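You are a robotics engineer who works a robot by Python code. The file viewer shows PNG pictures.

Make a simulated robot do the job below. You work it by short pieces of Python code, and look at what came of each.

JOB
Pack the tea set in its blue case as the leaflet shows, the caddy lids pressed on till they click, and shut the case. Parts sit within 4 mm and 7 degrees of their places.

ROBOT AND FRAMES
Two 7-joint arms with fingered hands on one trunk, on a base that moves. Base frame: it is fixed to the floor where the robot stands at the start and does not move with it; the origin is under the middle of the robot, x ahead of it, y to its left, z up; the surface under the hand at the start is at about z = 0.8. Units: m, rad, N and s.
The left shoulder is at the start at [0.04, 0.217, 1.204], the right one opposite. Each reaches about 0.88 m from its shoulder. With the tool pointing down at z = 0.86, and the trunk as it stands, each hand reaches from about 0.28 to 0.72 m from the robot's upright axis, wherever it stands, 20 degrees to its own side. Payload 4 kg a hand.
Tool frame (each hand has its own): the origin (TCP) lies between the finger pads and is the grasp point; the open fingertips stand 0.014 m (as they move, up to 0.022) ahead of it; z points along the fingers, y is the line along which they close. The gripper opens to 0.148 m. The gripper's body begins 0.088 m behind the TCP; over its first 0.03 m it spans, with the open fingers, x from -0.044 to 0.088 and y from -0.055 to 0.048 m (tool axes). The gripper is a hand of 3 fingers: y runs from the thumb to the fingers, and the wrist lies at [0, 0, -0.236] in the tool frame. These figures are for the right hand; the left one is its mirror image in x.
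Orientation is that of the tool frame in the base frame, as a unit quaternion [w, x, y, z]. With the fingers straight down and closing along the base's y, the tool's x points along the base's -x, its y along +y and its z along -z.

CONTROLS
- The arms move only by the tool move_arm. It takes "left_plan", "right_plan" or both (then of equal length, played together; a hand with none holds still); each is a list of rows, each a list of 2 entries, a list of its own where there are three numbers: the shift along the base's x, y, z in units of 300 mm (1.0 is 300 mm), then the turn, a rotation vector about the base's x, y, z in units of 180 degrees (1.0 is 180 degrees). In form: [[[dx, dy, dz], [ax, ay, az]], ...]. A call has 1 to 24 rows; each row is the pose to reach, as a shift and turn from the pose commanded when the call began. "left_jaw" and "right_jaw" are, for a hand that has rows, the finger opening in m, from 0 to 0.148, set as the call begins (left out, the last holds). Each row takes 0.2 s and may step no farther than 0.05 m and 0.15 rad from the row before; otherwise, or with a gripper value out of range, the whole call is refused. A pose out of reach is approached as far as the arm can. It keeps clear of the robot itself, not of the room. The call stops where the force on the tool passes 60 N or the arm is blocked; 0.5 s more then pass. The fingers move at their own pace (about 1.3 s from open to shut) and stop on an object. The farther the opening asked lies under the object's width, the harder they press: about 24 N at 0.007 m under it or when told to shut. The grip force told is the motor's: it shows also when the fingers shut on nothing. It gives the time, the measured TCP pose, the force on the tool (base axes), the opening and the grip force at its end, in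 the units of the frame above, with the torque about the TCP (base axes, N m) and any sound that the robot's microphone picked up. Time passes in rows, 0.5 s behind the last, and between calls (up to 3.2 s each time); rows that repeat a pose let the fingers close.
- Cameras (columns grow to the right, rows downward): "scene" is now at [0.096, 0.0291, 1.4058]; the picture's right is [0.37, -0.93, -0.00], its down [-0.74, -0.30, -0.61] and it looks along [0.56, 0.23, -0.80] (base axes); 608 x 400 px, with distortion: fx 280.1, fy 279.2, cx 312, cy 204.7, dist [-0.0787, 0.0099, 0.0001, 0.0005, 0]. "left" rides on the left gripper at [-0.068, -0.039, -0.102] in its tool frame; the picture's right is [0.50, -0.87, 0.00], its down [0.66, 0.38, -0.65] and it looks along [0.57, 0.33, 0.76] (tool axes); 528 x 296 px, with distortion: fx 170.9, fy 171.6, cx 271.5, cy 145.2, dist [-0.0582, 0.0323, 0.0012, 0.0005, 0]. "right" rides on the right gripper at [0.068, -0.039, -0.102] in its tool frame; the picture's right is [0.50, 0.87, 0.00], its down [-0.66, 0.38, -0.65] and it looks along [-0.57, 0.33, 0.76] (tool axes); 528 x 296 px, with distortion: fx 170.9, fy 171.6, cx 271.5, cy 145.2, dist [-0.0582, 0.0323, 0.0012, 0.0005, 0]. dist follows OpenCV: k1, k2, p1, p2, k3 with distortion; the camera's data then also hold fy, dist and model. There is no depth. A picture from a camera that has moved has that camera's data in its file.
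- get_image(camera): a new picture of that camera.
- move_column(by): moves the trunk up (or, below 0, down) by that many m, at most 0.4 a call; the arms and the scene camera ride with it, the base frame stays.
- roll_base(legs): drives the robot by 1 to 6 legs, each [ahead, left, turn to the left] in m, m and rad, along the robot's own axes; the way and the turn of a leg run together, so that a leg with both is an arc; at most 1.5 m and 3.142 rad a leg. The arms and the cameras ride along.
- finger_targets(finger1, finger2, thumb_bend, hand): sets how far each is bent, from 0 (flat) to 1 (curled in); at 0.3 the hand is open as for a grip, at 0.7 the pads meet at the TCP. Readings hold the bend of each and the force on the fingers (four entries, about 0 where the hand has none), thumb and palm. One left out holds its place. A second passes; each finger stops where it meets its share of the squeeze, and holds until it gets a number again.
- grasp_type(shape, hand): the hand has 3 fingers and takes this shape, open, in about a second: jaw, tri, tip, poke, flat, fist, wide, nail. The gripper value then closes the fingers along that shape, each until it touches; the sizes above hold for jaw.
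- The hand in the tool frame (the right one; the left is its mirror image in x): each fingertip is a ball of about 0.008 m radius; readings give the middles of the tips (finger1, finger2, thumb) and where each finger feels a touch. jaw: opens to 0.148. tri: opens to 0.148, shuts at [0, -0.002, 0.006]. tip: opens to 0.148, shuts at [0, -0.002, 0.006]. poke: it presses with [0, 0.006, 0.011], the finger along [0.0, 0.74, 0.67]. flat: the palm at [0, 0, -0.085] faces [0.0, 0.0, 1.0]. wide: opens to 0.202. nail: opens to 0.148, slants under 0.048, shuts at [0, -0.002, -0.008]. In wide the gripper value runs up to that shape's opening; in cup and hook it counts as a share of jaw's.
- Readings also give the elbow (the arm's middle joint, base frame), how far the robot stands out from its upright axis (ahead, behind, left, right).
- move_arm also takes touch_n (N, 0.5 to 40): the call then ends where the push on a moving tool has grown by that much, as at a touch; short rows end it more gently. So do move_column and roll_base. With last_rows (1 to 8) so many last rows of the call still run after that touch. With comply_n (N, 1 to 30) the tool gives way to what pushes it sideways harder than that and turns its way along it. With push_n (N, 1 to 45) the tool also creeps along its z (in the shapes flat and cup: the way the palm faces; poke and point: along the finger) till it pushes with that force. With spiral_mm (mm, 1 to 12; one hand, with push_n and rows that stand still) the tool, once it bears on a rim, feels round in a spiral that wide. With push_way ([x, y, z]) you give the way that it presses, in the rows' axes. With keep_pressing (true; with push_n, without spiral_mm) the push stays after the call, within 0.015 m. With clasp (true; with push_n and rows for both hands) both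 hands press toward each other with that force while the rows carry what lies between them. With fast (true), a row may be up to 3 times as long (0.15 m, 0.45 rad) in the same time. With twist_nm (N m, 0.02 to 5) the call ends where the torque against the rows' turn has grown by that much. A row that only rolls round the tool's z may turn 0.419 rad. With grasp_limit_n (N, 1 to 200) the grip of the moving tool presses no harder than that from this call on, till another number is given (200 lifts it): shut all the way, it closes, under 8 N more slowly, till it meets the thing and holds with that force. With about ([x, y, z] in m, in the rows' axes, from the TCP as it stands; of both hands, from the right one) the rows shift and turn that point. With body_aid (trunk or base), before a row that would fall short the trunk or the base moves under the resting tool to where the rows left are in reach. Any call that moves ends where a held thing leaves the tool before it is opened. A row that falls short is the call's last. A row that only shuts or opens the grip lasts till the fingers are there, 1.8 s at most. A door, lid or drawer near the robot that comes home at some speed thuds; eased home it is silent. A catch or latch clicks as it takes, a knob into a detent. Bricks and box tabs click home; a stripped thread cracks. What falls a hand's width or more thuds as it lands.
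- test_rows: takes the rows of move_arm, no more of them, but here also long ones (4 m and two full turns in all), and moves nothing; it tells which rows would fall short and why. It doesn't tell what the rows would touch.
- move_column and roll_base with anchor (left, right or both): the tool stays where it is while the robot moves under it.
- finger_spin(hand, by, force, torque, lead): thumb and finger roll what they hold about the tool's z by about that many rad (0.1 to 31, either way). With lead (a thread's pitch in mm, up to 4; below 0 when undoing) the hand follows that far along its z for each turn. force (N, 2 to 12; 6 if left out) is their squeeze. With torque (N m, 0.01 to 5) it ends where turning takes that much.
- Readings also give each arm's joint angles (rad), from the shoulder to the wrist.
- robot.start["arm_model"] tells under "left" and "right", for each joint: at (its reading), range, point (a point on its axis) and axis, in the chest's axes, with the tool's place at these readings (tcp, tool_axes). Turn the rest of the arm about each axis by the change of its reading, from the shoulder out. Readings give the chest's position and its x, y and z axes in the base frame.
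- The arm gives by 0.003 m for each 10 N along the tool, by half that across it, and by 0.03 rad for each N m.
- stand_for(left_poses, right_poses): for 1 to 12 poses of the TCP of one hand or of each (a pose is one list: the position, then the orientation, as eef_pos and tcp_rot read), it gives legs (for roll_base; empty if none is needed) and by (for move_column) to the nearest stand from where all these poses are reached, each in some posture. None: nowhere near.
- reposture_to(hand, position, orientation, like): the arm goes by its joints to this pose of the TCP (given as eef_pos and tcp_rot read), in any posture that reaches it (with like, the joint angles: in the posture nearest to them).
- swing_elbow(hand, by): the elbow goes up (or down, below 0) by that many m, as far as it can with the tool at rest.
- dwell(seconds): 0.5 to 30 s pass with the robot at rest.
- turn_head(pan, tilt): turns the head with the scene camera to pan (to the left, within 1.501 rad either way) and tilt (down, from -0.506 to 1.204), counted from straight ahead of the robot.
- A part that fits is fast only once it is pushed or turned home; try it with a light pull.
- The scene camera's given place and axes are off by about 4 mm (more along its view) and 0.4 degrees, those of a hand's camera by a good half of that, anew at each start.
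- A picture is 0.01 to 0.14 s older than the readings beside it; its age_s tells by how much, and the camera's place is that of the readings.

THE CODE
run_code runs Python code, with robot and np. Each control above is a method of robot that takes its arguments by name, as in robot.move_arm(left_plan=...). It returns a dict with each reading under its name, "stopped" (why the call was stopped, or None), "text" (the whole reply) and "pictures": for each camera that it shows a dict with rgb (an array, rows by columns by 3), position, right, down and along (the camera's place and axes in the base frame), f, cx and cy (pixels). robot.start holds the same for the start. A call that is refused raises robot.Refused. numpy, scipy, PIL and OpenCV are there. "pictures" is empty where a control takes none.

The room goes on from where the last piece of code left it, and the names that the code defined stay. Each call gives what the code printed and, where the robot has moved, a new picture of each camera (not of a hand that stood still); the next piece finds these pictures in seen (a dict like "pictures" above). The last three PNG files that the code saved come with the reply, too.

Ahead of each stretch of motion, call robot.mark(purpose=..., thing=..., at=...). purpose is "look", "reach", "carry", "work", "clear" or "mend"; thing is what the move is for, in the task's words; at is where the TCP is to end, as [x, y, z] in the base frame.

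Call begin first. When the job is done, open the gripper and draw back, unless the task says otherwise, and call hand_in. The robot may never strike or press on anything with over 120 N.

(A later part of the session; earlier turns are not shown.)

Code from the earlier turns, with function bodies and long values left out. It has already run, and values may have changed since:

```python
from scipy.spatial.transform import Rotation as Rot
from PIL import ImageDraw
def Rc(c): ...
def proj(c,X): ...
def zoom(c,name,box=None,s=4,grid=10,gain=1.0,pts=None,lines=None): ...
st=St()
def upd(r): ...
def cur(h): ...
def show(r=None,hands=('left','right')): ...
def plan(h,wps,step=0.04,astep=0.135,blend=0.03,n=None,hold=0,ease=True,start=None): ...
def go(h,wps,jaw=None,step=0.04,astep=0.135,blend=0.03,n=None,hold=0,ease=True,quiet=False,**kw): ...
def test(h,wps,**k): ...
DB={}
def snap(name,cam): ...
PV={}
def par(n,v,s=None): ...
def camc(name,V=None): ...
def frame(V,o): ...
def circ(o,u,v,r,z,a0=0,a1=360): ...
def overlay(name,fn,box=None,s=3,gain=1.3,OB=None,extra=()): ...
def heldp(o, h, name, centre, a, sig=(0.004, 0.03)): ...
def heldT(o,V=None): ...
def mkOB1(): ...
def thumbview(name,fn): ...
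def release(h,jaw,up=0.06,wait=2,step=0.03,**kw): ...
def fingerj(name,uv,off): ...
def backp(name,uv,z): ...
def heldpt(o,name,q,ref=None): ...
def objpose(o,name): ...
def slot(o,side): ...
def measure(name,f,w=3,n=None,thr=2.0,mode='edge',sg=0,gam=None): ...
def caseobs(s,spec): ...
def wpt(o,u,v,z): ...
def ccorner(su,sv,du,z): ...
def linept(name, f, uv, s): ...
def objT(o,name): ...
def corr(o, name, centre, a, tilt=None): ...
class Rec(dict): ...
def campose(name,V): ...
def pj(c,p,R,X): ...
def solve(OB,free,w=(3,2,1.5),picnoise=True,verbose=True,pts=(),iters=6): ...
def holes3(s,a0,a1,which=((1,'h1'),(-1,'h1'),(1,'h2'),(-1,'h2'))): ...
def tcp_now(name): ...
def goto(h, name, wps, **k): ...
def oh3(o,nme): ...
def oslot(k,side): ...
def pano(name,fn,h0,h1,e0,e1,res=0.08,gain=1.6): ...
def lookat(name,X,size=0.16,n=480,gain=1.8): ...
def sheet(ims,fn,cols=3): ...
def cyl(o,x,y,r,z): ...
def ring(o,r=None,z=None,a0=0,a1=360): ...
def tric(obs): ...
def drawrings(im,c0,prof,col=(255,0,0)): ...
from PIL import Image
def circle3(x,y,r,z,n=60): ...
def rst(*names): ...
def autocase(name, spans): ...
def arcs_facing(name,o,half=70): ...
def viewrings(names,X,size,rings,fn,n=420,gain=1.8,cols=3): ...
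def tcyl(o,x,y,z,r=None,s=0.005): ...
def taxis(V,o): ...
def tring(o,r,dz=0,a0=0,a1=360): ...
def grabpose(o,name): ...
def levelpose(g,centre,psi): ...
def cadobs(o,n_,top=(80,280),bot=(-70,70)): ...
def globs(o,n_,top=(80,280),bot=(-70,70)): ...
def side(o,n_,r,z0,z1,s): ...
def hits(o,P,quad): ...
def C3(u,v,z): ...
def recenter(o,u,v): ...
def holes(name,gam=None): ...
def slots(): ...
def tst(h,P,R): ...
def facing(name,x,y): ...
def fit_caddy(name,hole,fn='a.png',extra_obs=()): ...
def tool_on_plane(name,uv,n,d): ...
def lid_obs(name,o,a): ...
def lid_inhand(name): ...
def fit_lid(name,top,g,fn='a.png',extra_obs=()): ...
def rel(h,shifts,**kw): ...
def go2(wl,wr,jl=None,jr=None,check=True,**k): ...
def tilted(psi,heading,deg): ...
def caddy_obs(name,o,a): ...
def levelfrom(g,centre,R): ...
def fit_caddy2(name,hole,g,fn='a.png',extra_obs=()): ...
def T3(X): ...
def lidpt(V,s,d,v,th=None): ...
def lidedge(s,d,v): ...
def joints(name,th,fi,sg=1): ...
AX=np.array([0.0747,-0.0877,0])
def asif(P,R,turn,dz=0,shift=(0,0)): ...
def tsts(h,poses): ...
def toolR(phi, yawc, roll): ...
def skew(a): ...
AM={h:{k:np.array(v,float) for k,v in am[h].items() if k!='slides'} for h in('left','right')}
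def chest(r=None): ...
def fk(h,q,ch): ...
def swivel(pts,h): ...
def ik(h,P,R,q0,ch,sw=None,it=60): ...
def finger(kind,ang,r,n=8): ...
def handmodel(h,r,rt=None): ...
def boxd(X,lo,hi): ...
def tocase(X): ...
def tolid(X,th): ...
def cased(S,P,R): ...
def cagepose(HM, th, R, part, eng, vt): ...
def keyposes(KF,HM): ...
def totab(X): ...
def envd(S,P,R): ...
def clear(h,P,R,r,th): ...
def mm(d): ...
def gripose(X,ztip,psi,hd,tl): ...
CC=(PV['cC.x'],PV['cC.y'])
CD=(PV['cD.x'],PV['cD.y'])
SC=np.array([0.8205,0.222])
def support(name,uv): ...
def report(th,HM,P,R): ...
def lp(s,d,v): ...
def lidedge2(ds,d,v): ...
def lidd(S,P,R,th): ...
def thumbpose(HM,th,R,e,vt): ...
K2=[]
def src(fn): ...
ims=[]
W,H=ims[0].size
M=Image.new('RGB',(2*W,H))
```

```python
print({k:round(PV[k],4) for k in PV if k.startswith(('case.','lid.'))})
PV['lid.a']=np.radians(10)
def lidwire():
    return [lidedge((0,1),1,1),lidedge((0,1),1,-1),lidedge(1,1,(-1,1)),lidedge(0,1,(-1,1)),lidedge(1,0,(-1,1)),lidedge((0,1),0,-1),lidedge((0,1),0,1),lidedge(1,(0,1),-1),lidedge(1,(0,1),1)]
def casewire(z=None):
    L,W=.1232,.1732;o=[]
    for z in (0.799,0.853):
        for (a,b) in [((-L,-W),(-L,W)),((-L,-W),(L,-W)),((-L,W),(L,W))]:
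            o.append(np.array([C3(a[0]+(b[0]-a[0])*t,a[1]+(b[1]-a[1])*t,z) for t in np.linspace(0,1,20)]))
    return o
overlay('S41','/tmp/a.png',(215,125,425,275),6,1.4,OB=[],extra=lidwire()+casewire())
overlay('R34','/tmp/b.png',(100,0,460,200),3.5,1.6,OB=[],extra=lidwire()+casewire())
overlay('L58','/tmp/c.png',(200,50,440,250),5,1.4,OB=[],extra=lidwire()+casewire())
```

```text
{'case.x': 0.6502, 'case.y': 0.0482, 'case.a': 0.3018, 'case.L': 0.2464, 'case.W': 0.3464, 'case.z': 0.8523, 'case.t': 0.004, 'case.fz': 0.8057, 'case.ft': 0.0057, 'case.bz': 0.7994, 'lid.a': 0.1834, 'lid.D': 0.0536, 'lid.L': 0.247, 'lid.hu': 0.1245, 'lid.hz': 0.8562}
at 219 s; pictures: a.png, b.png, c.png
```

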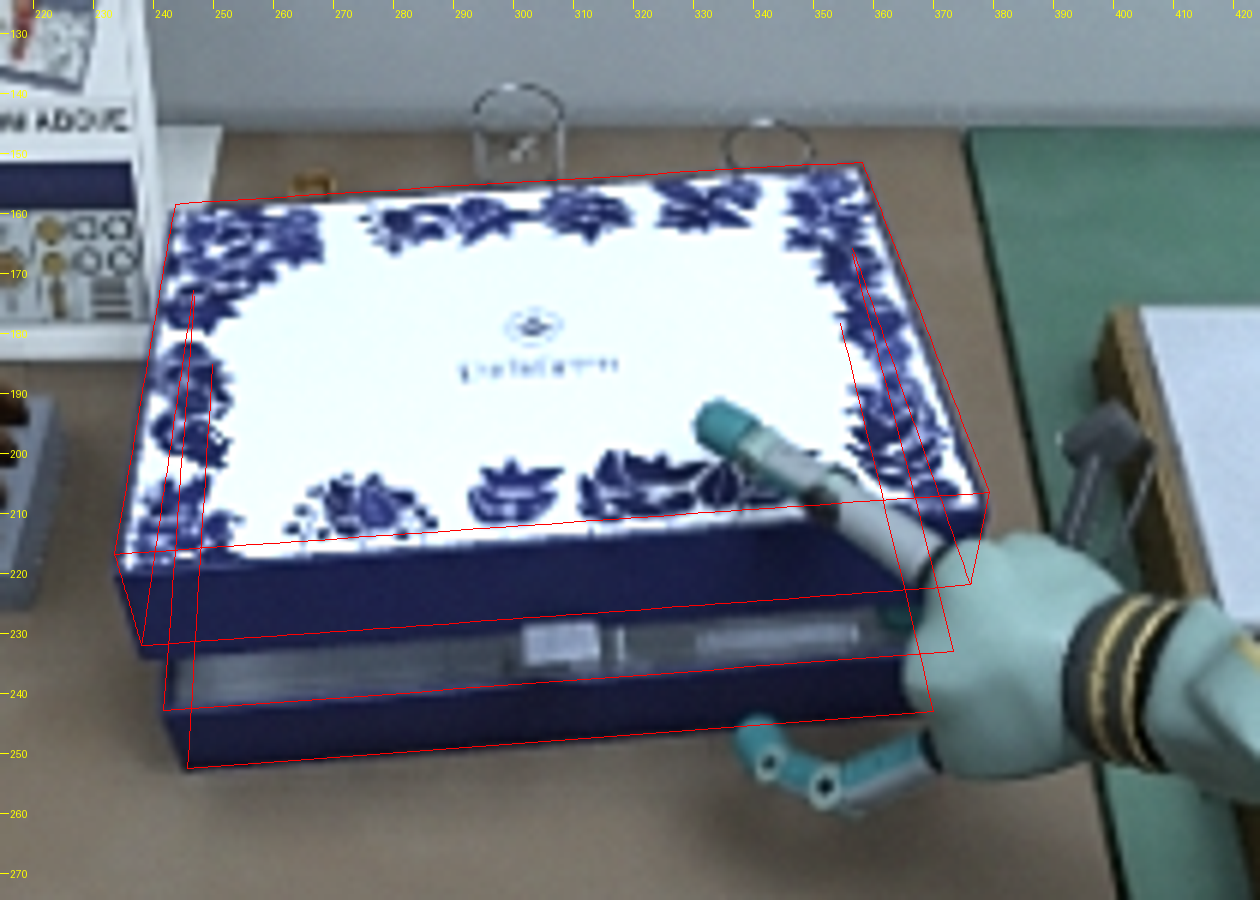

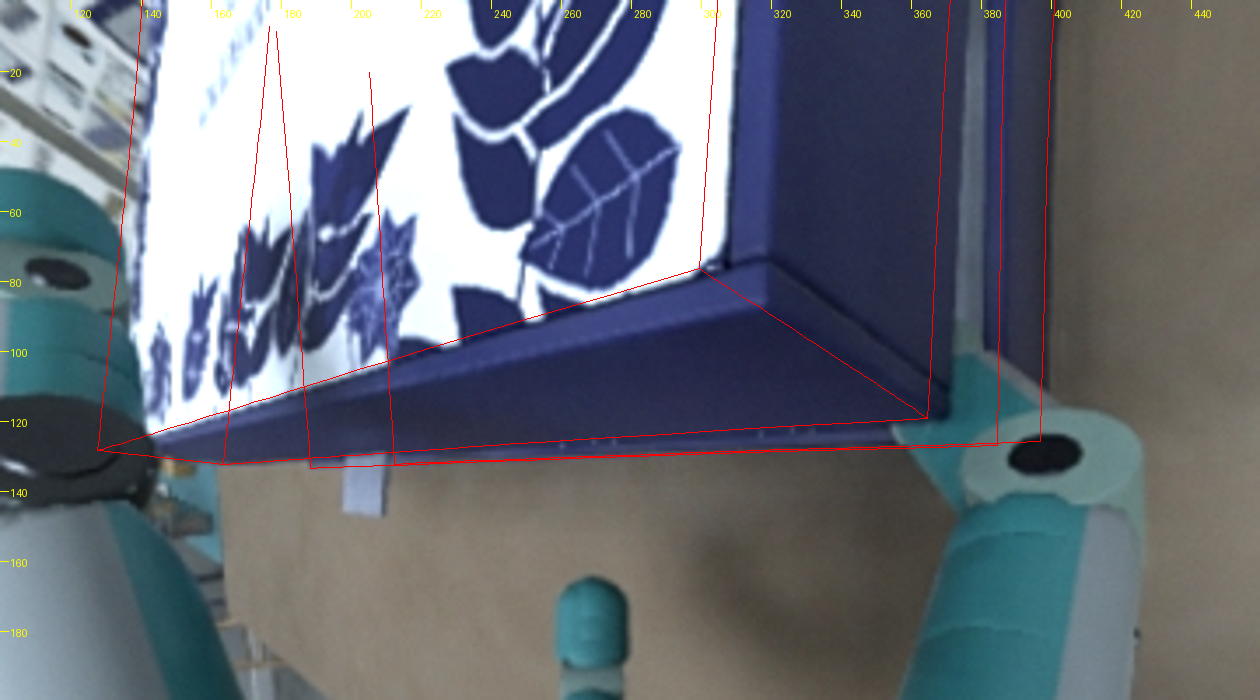

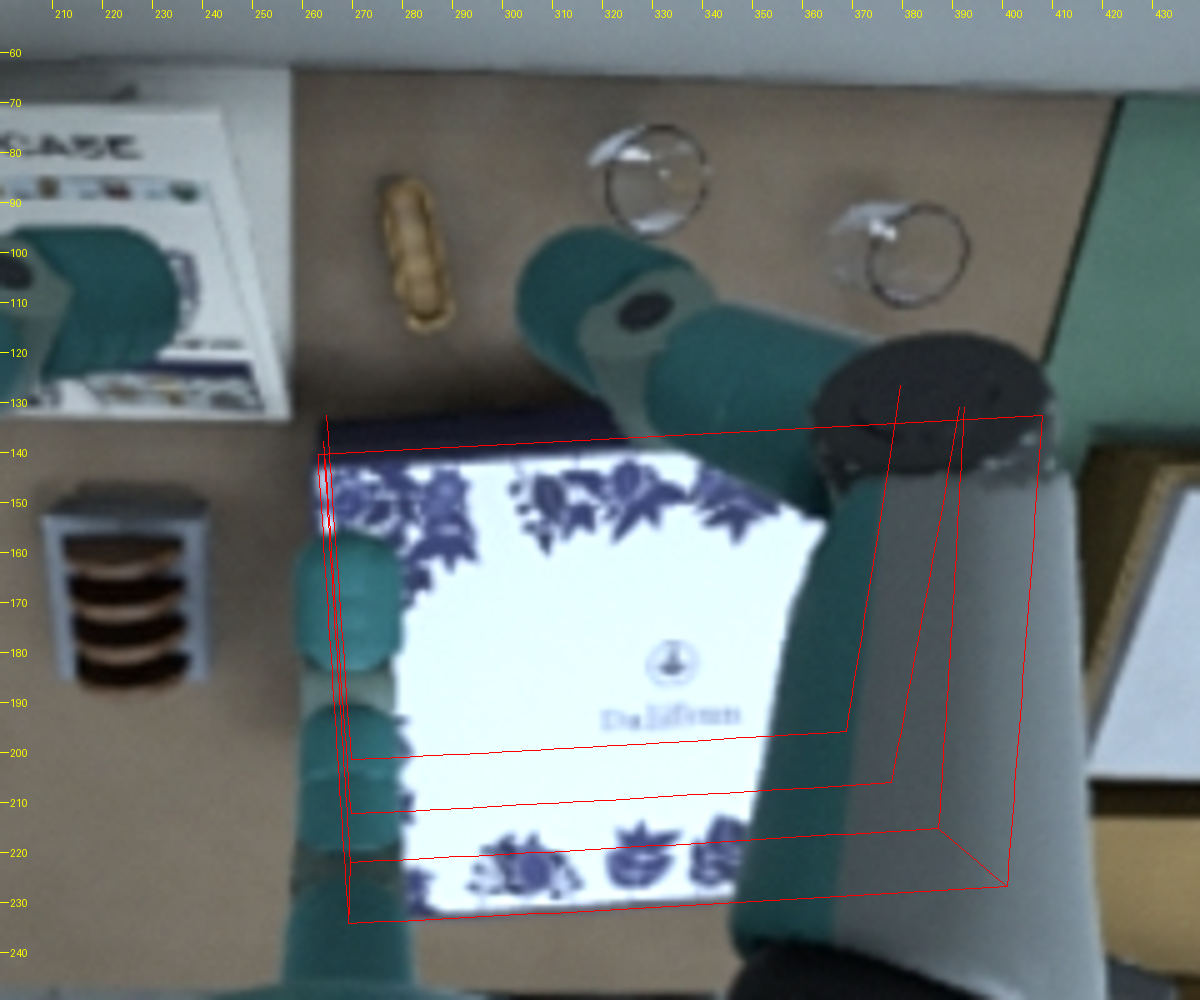

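```python
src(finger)
P,R=cur('right');H=handmodel('right',0.054,0.099)
for k,S in H.items():
    print(k,np.round(tocase(P+R.apply(S[:,:3]))[::max(1,len(S)//6)],3).tolist(),S[::max(1,len(S)//6),3].round(4).tolist())
print('K2',[(np.round(k[0],4).tolist()) if isinstance(k,(tuple,list)) else k for k in K2][-3:])
def restang(P,R,H=H):
    S=H['fcam']
    for th in np.arange(16,-0.1,-0.1):
        if lidd(S,P,R,np.radians(th)).min()<0: return th
    return -1
cc,e1,e2=frame(PV,'case')
print('rows du (mm), cols dv (mm): rest angle / case clearance / upper finger clearance')
for du in range(-20,31,10):
    s=''
    for dv in range(-20,41,10):
        Pp=P+np.r_[e1*du/1e3+e2*dv/1e3,0];th=restang(Pp,R)
        Sall=np.vstack(list(H.values()));So=np.vstack([v for k,v in H.items() if k!='fcam'])
        s+=' %4.1f/%3.0f/%3.0f '%(th,cased(Sall,Pp,R).min()*1e3,lidd(So,Pp,R,np.radians(max(th,0))).min()*1e3)
    print('%3d'%du,s)
```

```text
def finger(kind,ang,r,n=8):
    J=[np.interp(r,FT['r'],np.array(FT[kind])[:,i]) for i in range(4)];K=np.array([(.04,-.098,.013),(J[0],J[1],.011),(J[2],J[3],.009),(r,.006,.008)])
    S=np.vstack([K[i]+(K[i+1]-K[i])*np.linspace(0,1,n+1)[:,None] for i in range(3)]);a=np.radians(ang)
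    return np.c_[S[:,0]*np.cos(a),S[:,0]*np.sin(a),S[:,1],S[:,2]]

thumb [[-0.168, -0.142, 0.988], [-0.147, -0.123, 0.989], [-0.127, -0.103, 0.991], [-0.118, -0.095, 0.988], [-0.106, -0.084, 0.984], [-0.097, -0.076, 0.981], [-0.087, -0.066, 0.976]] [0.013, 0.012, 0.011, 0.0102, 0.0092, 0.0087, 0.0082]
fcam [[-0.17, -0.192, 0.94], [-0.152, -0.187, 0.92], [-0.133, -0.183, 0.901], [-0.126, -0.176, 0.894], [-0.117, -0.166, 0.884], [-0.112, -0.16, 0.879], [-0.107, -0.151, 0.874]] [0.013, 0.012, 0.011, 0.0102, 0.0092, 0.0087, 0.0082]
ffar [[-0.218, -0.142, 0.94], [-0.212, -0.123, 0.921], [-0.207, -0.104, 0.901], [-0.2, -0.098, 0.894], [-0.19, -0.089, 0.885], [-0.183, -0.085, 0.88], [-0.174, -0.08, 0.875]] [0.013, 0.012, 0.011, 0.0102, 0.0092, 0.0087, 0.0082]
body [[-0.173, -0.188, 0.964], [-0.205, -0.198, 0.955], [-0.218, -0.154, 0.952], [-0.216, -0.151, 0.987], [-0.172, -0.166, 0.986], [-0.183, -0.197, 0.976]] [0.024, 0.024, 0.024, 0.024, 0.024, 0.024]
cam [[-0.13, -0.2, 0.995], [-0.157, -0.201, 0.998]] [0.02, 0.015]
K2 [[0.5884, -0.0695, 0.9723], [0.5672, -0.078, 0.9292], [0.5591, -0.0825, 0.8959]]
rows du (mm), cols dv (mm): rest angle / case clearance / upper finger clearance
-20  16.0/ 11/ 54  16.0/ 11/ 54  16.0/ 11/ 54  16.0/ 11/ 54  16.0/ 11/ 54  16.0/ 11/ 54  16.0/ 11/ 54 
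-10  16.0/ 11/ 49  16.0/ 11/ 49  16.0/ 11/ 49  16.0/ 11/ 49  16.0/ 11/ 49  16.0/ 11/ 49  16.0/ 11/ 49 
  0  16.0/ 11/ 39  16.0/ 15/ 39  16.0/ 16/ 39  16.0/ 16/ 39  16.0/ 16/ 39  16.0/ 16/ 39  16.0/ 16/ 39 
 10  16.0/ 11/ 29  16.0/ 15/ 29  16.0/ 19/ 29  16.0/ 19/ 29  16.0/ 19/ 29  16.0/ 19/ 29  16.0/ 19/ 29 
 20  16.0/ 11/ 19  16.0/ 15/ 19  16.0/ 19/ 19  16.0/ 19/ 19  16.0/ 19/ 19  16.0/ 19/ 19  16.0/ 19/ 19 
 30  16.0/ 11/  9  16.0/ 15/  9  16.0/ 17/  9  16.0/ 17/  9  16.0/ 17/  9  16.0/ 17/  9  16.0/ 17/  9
at 219 s; pictures: none, as the robot has not moved
```

```python
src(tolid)
def restang(P,R,H=H):
    S=H['fcam']
    for th in np.arange(16,-0.1,-0.1):
        if lidd(S,P,R,th).min()<0: return th
    return -1
print('cols dv',list(range(-20,41,10)))
for du in range(-20,31,10):
    s=''
    for dv in range(-20,41,10):
        Pp=P+np.r_[e1*du/1e3+e2*dv/1e3,0];th=restang(Pp,R)
        Sall=np.vstack(list(H.values()));So=np.vstack([v for k,v in H.items() if k!='fcam'])
        s+=' %4.1f/%3.0f/%3.0f '%(th,cased(Sall,Pp,R).min()*1e3,lidd(So,Pp,R,max(th,0)).min()*1e3)
    print('%3d'%du,s)
```

```text
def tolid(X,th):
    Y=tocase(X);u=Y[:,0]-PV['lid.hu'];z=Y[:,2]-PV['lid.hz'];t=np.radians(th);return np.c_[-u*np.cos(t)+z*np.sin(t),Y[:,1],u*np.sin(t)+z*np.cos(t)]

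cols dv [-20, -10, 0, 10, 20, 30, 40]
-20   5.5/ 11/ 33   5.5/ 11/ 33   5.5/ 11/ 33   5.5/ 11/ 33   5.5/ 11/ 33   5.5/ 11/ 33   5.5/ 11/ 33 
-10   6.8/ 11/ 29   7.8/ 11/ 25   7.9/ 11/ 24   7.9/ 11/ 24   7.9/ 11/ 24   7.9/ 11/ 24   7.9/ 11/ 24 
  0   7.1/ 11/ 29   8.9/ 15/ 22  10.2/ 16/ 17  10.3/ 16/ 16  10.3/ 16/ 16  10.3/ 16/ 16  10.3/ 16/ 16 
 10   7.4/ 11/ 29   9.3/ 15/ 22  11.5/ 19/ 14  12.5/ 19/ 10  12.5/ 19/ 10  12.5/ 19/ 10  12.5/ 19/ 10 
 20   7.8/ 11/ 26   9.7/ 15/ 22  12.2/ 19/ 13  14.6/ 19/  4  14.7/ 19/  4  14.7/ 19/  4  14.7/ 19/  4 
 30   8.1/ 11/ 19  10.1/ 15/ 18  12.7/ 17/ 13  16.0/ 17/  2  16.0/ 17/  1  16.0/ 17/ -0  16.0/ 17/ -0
at 219 s; pictures: none, as the robot has not moved
```

```python
def setAX():
    global AX,HD
    b=st.r['robot x, y, heading'];AX=np.array([b[0],b[1],0]);HD=np.degrees(b[2])
setAX()
print(CC,CD,SC)
tn=np.array([np.cos(np.radians(12.7)),np.sin(np.radians(12.7))]);tr=np.array([tn[1],-tn[0]])
Ph,Rh=cur('right');Ph=Ph+np.r_[e1*0.008+e2*0.018,-0.002]
def shoulder(h,hd,sh=(0,0)): return AX[:2]+sh+Rot.from_euler('z',hd,degrees=True).apply([0.043,0.217*(1 if h=='left' else -1),0])[:2]
def mintilt(X,z,psi,hd,dz,sh,tls=(0,4,8,12,16,20)):
    d=np.array(X[:2])-shoulder('left',hd,sh);az=np.degrees(np.arctan2(d[1],d[0]))
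    for tl in tls:
        t=tst('left',*asif(*gripose(X,z,psi,az,tl),hd-HD,dz,sh))
        if 'every row' in t: return tl
    return t[:100]
for hd in (-34,-41,-48):
  for s in (0,0.05):
    for dz in (0,-0.085):
        sh=-0.026*tn+s*tr
        print(hd,s,dz,'R:',tst('right',*asif(Ph,Rh,hd-HD,dz,sh))[:110],'| C',mintilt(CC,.844,250,hd,dz,sh),'D',mintilt(CD,.844,200,hd,dz,sh),'S',mintilt(SC,.809,112.5,hd,dz,sh))
```

```text
(0.8830395151533064, 0.11674729417295619) (0.8841419182101724, -0.024395067746891926) [0.8205 0.222 ]
-34 0 0 R: every row is in reach | C 20 D 20 S 12
-34 0 -0.085 R: every row is in reach | C 12 D 12 S 4
-34 0.05 0 R: every row is in reach | C 16 D 16 S 12
-34 0.05 -0.085 R: every row is in reach | C 12 D 8 S 4
-41 0 0 R: every row is in reach | C 16 D 12 S 8
-41 0 -0.085 R: every row is in reach | C 8 D 8 S 0
-41 0.05 0 R: every row is in reach | C 12 D 12 S 8
-41 0.05 -0.085 R: every row is in reach | C 8 D 4 S 4
-48 0 0 R: right hand would fall short: row 1 (row 1: the arm would meet the robot's body; short by 0.021 m and 0.035 rad | C 12 D 8 S 4
-48 0 -0.085 R: every row is in reach | C 4 D 4 S 0
-48 0.05 0 R: right hand would fall short: row 1 (row 1: the arm would meet the robot's body; short by 0.038 m and 0.07 rad; | C 12 D 8 S 8
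-48 0.05 -0.085 R: right hand would fall short: row 1 (row 1: the arm would meet the robot's body; short by 0.016 m and 0.017 rad | C 4 D 0 S 0
at 219 s; pictures: scene
```

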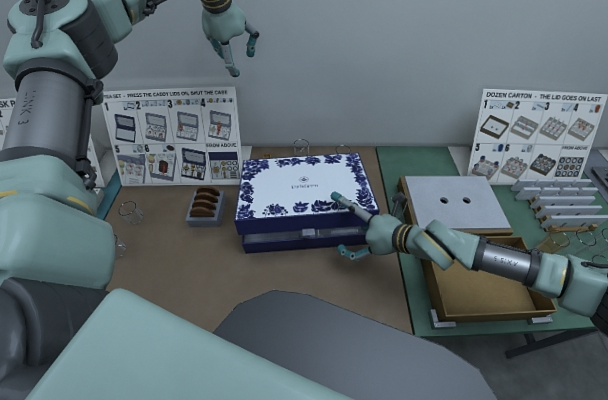

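```python
robot.mark(purpose='mend',thing='lid of the blue case',at=[float(x) for x in Ph])
go('right',[(Ph,None)],n=4)
a=np.radians(12.7-HD)
robot.mark(purpose='reach',thing='cups behind the case',at=[0.88,0.117,0.90])
r=upd(robot.roll_base(legs=[[float(-0.026*np.cos(a)),float(-0.026*np.sin(a)),0.0]],anchor='both'));show(r)
```

```text
t 220.4 stopped: None base [0.075, -0.0957, -0.167] chest [0.0773, -0.0958, 1.2872]
  right [0.5607, -0.0699, 0.8946] yaw -119.8 z [ 0.389  0.697 -0.602] F [0.0, 0.7, -0.8] M [0.09, 0.01, -0.08] gap 0.1182 gf 0.7 bend [0.48, 0.47, 0.27] ff [1.2, 0.0, 0.0, 0.0, 0.0, 0.0]
    tips [[0.0401, 0.0274, 0.0065], [-0.0442, 0.0266, 0.006], [0.0002, -0.099, -0.0021]] q [1.089, 0.401, -1.735, 1.728, -2.611, 0.497, 0.374]
   ['right_touch: [[0.0572, 0.0262, -0.0482], -, -]', "right joints allow a turn about the tool's z of: [4.014, -3.84]", 'the trunk leant on something, up to 11 N', 'stops so far: 1']
t 222.4 stopped: None base [0.0493, -0.1024, -0.166] chest [0.0551, -0.1002, 1.2879]
  left [0.818, 0.2601, 1.1719] yaw 132.4 z [ 0.361  0.083 -0.929] F [0.1, -0.2, 0.6] M [-0.01, 0.01, 0.04] gap 0.0585 gf 0.1 bend [0.55, 0.55, 0.54] ff [0.1, 0.0, 0.0, 0.1, 0.1, 0.1]
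    tips [[-0.0324, 0.018, 0.0064], [0.0326, 0.02, 0.0064], [-0.0006, -0.0374, 0.0066]] q [1.829, 0.675, -1.803, 0.707, -2.011, 1.581, -1.072]
  right [0.5621, -0.0697, 0.894] yaw -120.0 z [ 0.388  0.697 -0.602] F [-1.2, -0.1, -1.3] M [0.04, 0.0, -0.09] gap 0.1176 gf 0.4 bend [0.48, 0.47, 0.27] ff [1.3, 0.1, 0.1, 0.1, 0.0, 0.0]
    tips [[0.0401, 0.0274, 0.0065], [-0.0442, 0.0266, 0.006], [0.0002, -0.099, -0.0021]] q [1.138, 0.353, -1.773, 1.625, -2.489, 0.422, 0.337]
   ['right_touch: [[0.0585, 0.0261, -0.0461], -, -]', 'the trunk leant on something, up to 10 N', 'stops so far: 1']
at 222 s; pictures: scene, right
```

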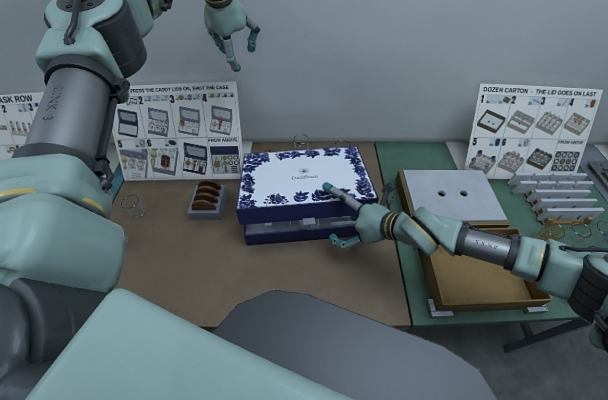

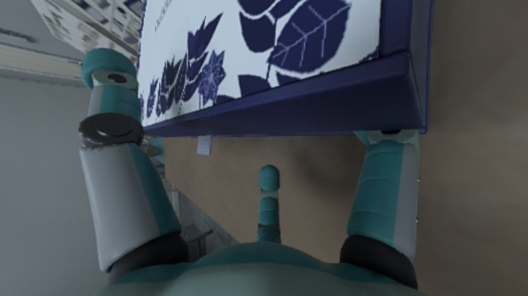

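```python
r=upd(robot.dwell(seconds=0.5));free='leant' not in r['text'];print('free',free)
if free:
    setAX()
    r=upd(robot.roll_base(legs=[[0.0,0.0,float(np.radians(-40-HD))]],anchor='both'));show(r)
```

```text
free True
t 227.8 stopped: None base [0.0479, -0.0979, -0.695] chest [0.0542, -0.1001, 1.2858]
  left [0.8157, 0.2588, 1.1706] yaw 132.3 z [ 0.361  0.083 -0.929] F [0.0, -0.2, 0.3] M [-0.03, -0.02, 0.01] gap 0.0585 gf 0.0 bend [0.55, 0.55, 0.54] ff [0.0, 0.0, 0.0, 0.0, 0.0, 0.0]
    tips [[-0.0324, 0.018, 0.0064], [0.0326, 0.02, 0.0064], [-0.0006, -0.0374, 0.0066]] q [2.251, 1.585, -1.855, 1.281, -2.562, 1.984, -1.129]
  right [0.5624, -0.071, 0.8946] yaw -120.2 z [ 0.394  0.697 -0.6  ] F [-2.1, -2.2, -0.6] M [0.06, 0.02, -0.14] gap 0.1181 gf 1.2 bend [0.48, 0.47, 0.27] ff [2.3, 0.0, 0.0, 0.0, 0.1, 0.0]
    tips [[0.0401, 0.0274, 0.0065], [-0.0442, 0.0266, 0.006], [0.0002, -0.099, -0.0021]] q [1.388, -0.4, -2.314, 1.089, -2.845, -0.241, 1.415]
   ['right_touch: [[0.0607, 0.0292, -0.0423], -, -]', 'stops so far: 1']
at 228 s; pictures: scene
```

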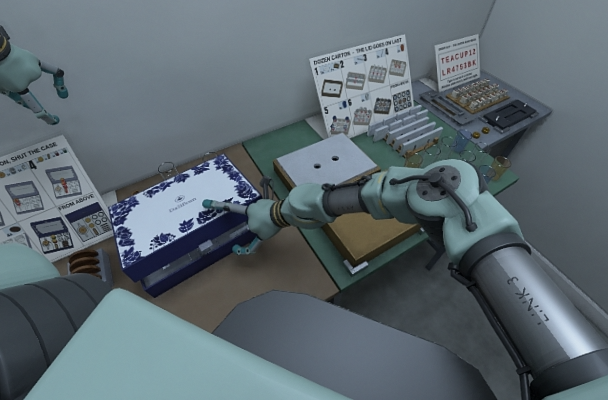

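```python
setAX()
for n,c in (('L59','left'),('S42','scene'),('R35','right')):
    snap(n,c);DB[n]['open']=False;DB[n]['masks']=[]
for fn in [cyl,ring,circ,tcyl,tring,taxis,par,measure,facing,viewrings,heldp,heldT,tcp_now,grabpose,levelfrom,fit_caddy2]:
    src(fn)
print([k for k in PV if k.split('.')[0] not in DB])
```

```text
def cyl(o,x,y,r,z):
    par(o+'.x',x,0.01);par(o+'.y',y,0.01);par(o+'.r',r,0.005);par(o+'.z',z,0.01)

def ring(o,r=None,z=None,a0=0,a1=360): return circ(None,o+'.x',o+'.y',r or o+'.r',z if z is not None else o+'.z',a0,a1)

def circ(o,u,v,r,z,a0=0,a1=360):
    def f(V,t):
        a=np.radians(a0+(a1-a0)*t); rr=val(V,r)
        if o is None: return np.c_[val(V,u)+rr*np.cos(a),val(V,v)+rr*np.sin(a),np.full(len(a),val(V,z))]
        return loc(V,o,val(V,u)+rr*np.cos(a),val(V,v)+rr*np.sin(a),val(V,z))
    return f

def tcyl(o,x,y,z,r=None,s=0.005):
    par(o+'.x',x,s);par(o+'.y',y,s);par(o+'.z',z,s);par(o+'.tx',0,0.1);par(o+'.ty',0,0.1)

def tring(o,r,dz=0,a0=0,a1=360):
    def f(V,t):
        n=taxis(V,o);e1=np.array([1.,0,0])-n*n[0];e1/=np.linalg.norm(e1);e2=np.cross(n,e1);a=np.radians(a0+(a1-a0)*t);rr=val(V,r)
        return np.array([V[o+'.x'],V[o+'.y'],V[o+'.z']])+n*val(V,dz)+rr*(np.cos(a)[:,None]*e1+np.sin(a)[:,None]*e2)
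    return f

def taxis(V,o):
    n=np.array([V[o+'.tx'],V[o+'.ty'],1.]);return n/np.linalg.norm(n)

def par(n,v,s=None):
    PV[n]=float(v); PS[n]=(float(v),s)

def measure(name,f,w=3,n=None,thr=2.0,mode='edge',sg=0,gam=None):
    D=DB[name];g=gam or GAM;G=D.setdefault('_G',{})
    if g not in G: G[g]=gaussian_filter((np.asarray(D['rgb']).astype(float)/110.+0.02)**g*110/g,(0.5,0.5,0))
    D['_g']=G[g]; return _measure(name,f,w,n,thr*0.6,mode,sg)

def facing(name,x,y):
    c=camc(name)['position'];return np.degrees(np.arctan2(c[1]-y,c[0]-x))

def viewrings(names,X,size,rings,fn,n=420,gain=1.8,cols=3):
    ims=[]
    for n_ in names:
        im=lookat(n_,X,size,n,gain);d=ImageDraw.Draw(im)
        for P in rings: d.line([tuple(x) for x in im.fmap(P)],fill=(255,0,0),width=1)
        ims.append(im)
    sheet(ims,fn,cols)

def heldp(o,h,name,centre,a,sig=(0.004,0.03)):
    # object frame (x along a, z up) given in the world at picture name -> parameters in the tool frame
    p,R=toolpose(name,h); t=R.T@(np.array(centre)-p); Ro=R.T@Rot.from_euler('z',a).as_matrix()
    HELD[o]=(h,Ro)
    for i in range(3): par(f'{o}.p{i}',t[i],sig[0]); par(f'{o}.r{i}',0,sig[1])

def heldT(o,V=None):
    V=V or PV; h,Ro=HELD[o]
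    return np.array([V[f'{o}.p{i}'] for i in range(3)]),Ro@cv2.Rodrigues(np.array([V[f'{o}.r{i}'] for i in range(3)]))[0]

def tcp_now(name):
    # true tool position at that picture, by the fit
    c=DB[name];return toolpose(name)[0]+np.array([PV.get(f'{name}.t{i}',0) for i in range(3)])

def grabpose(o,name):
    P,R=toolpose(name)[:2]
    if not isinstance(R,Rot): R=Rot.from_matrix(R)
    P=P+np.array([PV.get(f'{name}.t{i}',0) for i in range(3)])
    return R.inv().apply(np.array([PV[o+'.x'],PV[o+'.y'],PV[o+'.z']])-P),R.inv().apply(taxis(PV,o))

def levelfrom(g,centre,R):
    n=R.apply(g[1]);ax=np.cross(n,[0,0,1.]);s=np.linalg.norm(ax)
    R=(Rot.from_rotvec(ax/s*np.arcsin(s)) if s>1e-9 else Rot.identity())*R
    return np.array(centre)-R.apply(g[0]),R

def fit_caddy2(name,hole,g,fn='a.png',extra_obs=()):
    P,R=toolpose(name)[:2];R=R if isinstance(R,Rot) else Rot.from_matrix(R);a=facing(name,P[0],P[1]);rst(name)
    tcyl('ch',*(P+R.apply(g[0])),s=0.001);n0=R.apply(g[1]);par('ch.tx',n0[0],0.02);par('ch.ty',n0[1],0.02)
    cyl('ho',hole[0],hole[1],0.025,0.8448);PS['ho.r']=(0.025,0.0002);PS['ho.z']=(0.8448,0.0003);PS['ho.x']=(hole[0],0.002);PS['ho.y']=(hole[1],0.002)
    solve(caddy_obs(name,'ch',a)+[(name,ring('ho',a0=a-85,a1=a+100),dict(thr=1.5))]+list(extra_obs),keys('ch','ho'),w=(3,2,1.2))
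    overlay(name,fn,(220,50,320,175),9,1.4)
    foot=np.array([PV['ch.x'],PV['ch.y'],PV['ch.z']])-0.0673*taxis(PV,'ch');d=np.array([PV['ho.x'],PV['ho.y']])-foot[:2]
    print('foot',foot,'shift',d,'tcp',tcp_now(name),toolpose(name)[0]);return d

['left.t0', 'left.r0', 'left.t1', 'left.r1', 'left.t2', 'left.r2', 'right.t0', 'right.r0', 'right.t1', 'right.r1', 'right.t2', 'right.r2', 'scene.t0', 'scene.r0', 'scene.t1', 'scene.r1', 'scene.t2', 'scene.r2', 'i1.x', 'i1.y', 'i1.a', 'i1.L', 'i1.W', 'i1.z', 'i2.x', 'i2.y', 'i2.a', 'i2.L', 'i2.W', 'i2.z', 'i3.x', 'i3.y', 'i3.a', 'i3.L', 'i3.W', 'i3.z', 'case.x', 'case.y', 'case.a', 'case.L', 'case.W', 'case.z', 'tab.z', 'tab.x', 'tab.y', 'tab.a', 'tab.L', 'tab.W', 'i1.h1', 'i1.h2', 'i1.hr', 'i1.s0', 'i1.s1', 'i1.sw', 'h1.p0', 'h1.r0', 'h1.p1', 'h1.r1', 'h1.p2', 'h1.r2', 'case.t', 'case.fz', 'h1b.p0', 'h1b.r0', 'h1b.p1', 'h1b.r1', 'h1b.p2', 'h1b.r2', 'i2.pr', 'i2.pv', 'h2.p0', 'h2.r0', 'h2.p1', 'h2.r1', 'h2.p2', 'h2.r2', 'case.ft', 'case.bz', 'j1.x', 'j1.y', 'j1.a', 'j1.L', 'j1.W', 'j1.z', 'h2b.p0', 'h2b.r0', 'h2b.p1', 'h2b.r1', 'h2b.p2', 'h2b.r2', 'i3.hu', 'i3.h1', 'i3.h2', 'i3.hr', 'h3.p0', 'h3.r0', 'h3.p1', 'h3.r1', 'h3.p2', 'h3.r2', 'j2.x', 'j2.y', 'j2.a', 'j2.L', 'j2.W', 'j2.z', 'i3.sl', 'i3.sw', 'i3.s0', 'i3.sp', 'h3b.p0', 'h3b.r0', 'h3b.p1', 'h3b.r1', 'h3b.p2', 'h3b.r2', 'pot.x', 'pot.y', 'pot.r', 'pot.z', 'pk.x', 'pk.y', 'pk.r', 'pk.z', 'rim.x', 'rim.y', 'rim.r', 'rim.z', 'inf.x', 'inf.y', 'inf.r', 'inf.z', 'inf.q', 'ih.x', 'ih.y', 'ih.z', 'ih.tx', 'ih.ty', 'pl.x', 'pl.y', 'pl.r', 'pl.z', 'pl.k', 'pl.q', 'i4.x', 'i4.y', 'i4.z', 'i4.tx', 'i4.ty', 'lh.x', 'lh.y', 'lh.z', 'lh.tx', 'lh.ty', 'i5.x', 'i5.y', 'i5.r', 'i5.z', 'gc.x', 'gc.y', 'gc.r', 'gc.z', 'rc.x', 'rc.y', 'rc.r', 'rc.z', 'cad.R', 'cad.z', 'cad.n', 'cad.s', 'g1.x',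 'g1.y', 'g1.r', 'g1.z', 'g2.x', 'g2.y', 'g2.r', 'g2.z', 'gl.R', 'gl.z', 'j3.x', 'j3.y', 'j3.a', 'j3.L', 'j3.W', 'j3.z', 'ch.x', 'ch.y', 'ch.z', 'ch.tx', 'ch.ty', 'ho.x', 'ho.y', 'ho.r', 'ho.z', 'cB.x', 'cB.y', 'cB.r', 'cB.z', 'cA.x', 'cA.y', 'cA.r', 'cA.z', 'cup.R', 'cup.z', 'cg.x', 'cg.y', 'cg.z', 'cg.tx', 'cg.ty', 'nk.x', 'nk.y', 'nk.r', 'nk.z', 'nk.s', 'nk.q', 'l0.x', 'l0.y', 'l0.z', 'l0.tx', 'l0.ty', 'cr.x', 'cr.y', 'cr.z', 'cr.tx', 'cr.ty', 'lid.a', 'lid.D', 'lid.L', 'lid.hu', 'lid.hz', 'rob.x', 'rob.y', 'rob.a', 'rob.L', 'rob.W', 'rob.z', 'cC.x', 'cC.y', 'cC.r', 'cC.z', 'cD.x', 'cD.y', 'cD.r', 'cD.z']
at 228 s; pictures: none, as the robot has not moved
```

```python
t=np.linspace(0,1,60)
print({k:round(PV[k],4) for k in PV if k.startswith(('cC.','cD.','cup.','cA.','cB.'))})
ims=[]
for o in ('cC','cD'):
    X=[PV[o+'.x'],PV[o+'.y'],0.84]
    for n in ('L57','L59','S42'):
        im=lookat(n,X,0.12,420,1.6);d=ImageDraw.Draw(im)
        for Pp in (circ(None,o+'.x',o+'.y',0.025,0.856)(PV,t),):
            for x,y in im.fmap(Pp)[::2]: d.ellipse([x-1,y-1,x+1,y+1],fill=(255,0,0))
        ims.append(im)
sheet(ims,'/tmp/a.png',3)
for X,nm,psis in ((CC,'C',(240,250,260)),(CD,'D',(190,200,220,250))):
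    d=np.array(X)-shoulder('left',HD);az=np.degrees(np.arctan2(d[1],d[0]))
    for psi in psis:
        for tl in (8,10,12):
            Pg,Rg=gripose(X,.844,psi,12.7 if nm=='C' else az,tl)
            print(nm,psi,tl,'az %.0f'%az,mm(clear('left',Pg,Rg,0.041,11)),tst('left',*asif(Pg,Rg,0,-0.085))[:60])
```

```text
{'cB.x': 0.5122, 'cB.y': 0.5509, 'cB.r': 0.0255, 'cB.z': 0.862, 'cA.x': 0.3994, 'cA.y': 0.5363, 'cA.r': 0.0255, 'cA.z': 0.862, 'cup.R': 0.025, 'cup.z': 0.856, 'cC.x': 0.883, 'cC.y': 0.1167, 'cC.r': 0.025, 'cC.z': 0.856, 'cD.x': 0.8841, 'cD.y': -0.0244, 'cD.r': 0.025, 'cD.z': 0.856}
C 240 8 az 6 {'lid': 36, 'case': 53, 'wall': 11, 'leaf': 91, 'tab': 31} every row is in reach
C 240 10 az 6 {'lid': 35, 'case': 51, 'wall': 13, 'leaf': 91, 'tab': 30} every row is in reach
C 240 12 az 6 {'lid': 33, 'case': 49, 'wall': 16, 'leaf': 91, 'tab': 29} every row is in reach
C 250 8 az 6 {'lid': 35, 'case': 51, 'wall': 20, 'leaf': 96, 'tab': 31} every row is in reach
C 250 10 az 6 {'lid': 33, 'case': 49, 'wall': 22, 'leaf': 96, 'tab': 30} every row is in reach
C 250 12 az 6 {'lid': 31, 'case': 47, 'wall': 24, 'leaf': 96, 'tab': 28} every row is in reach
C 260 8 az 6 {'lid': 34, 'case': 51, 'wall': 18, 'leaf': 104, 'tab': 31} every row is in reach
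C 260 10 az 6 {'lid': 33, 'case': 49, 'wall': 20, 'leaf': 104, 'tab': 30} every row is in reach
C 260 12 az 6 {'lid': 31, 'case': 47, 'wall': 21, 'leaf': 104, 'tab': 29} every row is in reach
D 190 8 az -6 {'lid': 15, 'case': 36, 'wall': 21, 'leaf': 234, 'tab': 33} every row is in reach
D 190 10 az -6 {'lid': 13, 'case': 35, 'wall': 23, 'leaf': 232, 'tab': 32} every row is in reach
D 190 12 az -6 {'lid': 10, 'case': 34, 'wall': 25, 'leaf': 230, 'tab': 31} every row is in reach
D 200 8 az -6 {'lid': 18, 'case': 38, 'wall': 21, 'leaf': 227, 'tab': 32} every row is in reach
D 200 10 az -6 {'lid': 16, 'case': 37, 'wall': 23, 'leaf': 225, 'tab': 31} every row is in reach
D 200 12 az -6 {'lid': 14, 'case': 35, 'wall': 25, 'leaf': 224, 'tab': 30} every row is in reach
D 220 8 az -6 {'lid': 5, 'case': 24, 'wall': 28, 'leaf': 220, 'tab': 31} every row is in reach
D 220 10 az -6 {'lid': 3, 'case': 23, 'wall': 30, 'leaf': 219, 'tab': 30} every row is in reach
D 220 12 az -6 {'lid': 2, 'case': 21, 'wall': 32, 'leaf': 218, 'tab': 29} every row is in reach
D 250 8 az -6 {'lid': -5, 'case': 14, 'wall': 49, 'leaf': 230, 'tab': 32} every row is in reach
D 250 10 az -6 {'lid': -7, 'case': 13, 'wall': 51, 'leaf': 229, 'tab': 30} every row is in reach
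D 250 12 az -6 {'lid': -8, 'case': 11, 'wall': 53, 'leaf': 228, 'tab': 29} every row is in reach
at 228 s; pictures: scene, a.png
```

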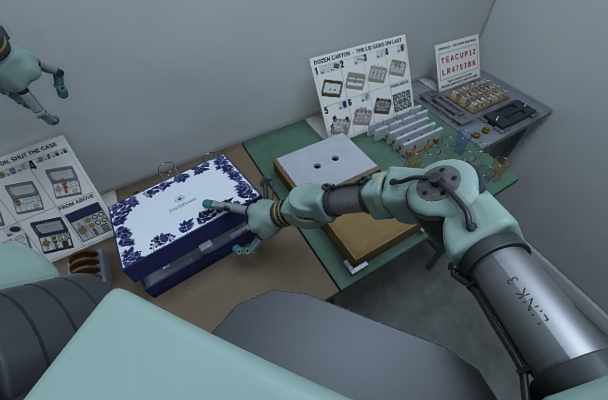

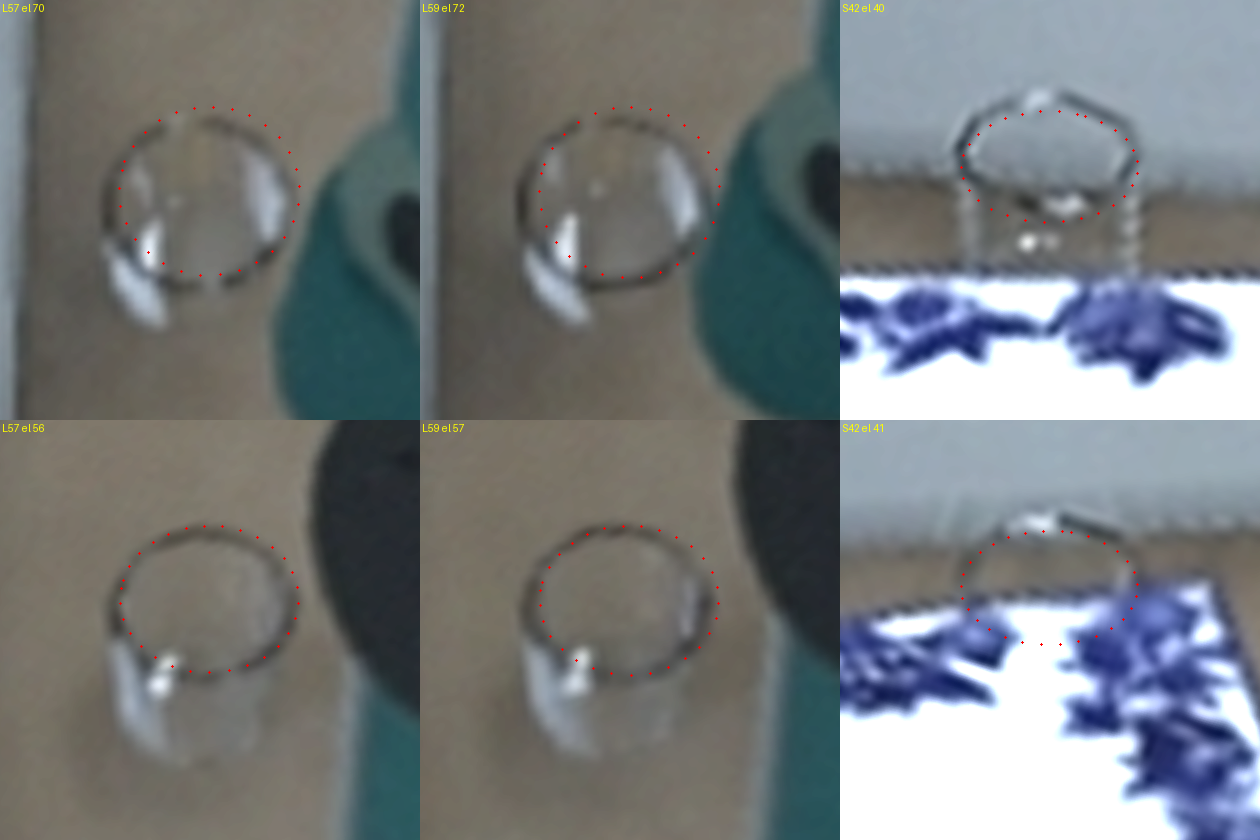

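```python
def pathclear(h,wps,r,th,**k):
    p0,R0=cur(h);rows=plan(h,wps,**k);out={}
    prev=np.zeros((2,3))
    for row in rows:
        row=np.array(row)
        for s in (0.33,0.67,1):
            x=prev+(row-prev)*s;c=clear(h,p0+x[0]*0.3,Rot.from_rotvec(x[1]*np.pi)*R0,r,th)
            for kk,v in c.items(): out[kk]=min(out.get(kk,9),v)
        prev=row
    return mm(out)
CC=np.array([0.887,0.119]);CD=np.array([0.8875,-0.023])
PgC,RgC=gripose(CC,.844,250,12.7,10)
wps=[(np.array([0.835,0.17,1.09]),tilted(215,12.7,15)),(PgC+[-0.012,0,0.165],RgC)]
print(pathclear('left',wps,0.041,12));test('left',wps)
print(tst('right',*asif(*cur('right'),0,-0.085)),tst('left',*asif(PgC,RgC,0,-0.085)))
print(np.round(AM['right']['range'],2).tolist())
```

```text
{'lid': 103, 'case': 158, 'wall': 29, 'leaf': 81, 'tab': 195}
17 rows: every row is in reach
left fingertips at the last pose, as now bent (base frame): [[0.84, 0.111, 1.004], [0.899, 0.088, 1.013], [0.888, 0.152, 1.013]]
every row is in reach every row is in reach
[[-1.15, 2.97], [-0.4, 2.57], [-2.57, 2.57], [0.03, 2.51], [-2.86, 2.86], [-2.86, 2.86], [-3.0, 3.0]]
at 228 s; pictures: scene
```

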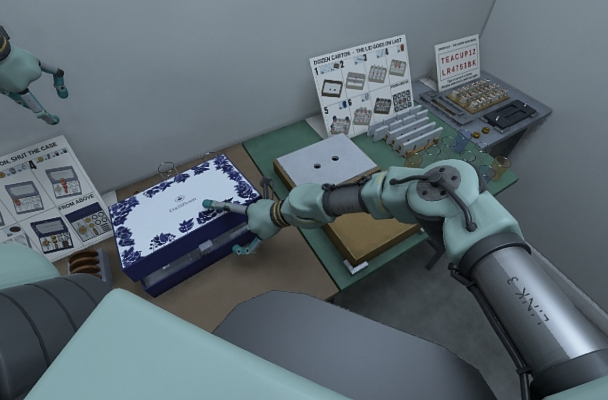

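```python
robot.mark(purpose='reach',thing='cup behind the case',at=[float(x) for x in PgC])
r=upd(robot.move_column(by=-0.085,anchor='both'));show(r)
wps=[(np.array([0.835,0.17,1.08]),tilted(215,12.7,15)),(PgC+[-0.010,0,0.13],RgC),(PgC+[-0.006,0,0.055],RgC)]
print(pathclear('left',wps,0.041,12));tt=test('left',wps)
if r['stopped'] is None and 'every row' in tt['text']:
    go('left',wps,jaw=0.066)
    snap('L60','left');DB['L60']['open']=False;DB['L60']['masks']=[]
    overlay('L60','/tmp/a.png',(150,0,400,220),4.5,1.5,OB=[],extra=[circ(None,CC[0],CC[1],0.025,0.856),circ(None,CC[0],CC[1],0.022,0.80)])
```

```text
t 229.7 stopped: None base [0.0479, -0.0978, -0.693] chest [0.0537, -0.1012, 1.2003]
  left [0.8168, 0.2584, 1.1713] yaw 132.3 z [ 0.36  0.08 -0.93] F [-0.1, 0.3, 0.0] M [0.0, 0.0, -0.01] gap 0.0585 gf 0.0 bend [0.55, 0.55, 0.54] ff [0.0, 0.0, 0.1, 0.0, 0.0, 0.0]
    tips [[-0.0324, 0.018, 0.0064], [0.0326, 0.02, 0.0064], [-0.0006, -0.0374, 0.0066]] q [2.421, 1.454, -1.824, 1.129, -2.772, 2.264, -1.391]
  right [0.5617, -0.0703, 0.8944] yaw -120.9 z [ 0.394  0.696 -0.6  ] F [-0.3, -1.1, -0.5] M [0.06, 0.02, -0.08] gap 0.1179 gf 1.1 bend [0.48, 0.47, 0.27] ff [1.5, 0.0, 0.0, 0.0, 0.0, 0.0]
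    tips [[0.0401, 0.0274, 0.0065], [-0.0442, 0.0266, 0.006], [0.0002, -0.099, -0.0021]] q [1.63, -0.372, -2.251, 1.3, -2.793, -0.182, 1.489]
   ['right_touch: [[0.0569, 0.0276, -0.0401], -, -]', 'stops so far: 1']
{'lid': 37, 'case': 75, 'wall': 24, 'leaf': 78, 'tab': 85}
19 rows: every row is in reach
left fingertips at the last pose, as now bent (base frame): [[0.845, 0.111, 0.893], [0.904, 0.088, 0.902], [0.893, 0.152, 0.903]]
t 234.9 stopped: None base [0.0479, -0.0978, -0.693] chest [0.0545, -0.1011, 1.2012]
  left [0.8795, 0.117, 0.9064] yaw -109.7 z [ 0.166  0.035 -0.985] F [-0.6, 0.4, -1.0] M [0.01, -0.02, 0.02] gap 0.0662 gf 0.1 bend [0.52, 0.52, 0.52] ff [0.0, 0.0, 0.0, 0.0, 0.1, 0.1]
    tips [[-0.0354, 0.0198, 0.0062], [0.0353, 0.0212, 0.0064], [0.0005, -0.0405, 0.0062]] q [1.379, 1.119, -1.447, 0.737, -2.147, 1.578, 1.079]
   ['right_touch: [[0.0599, 0.0293, -0.0419], -, -]', "left joints allow a turn about the tool's z of: [4.014, -1.92]", 'stops so far: 1']
at 235 s; pictures: scene, left, a.png
```

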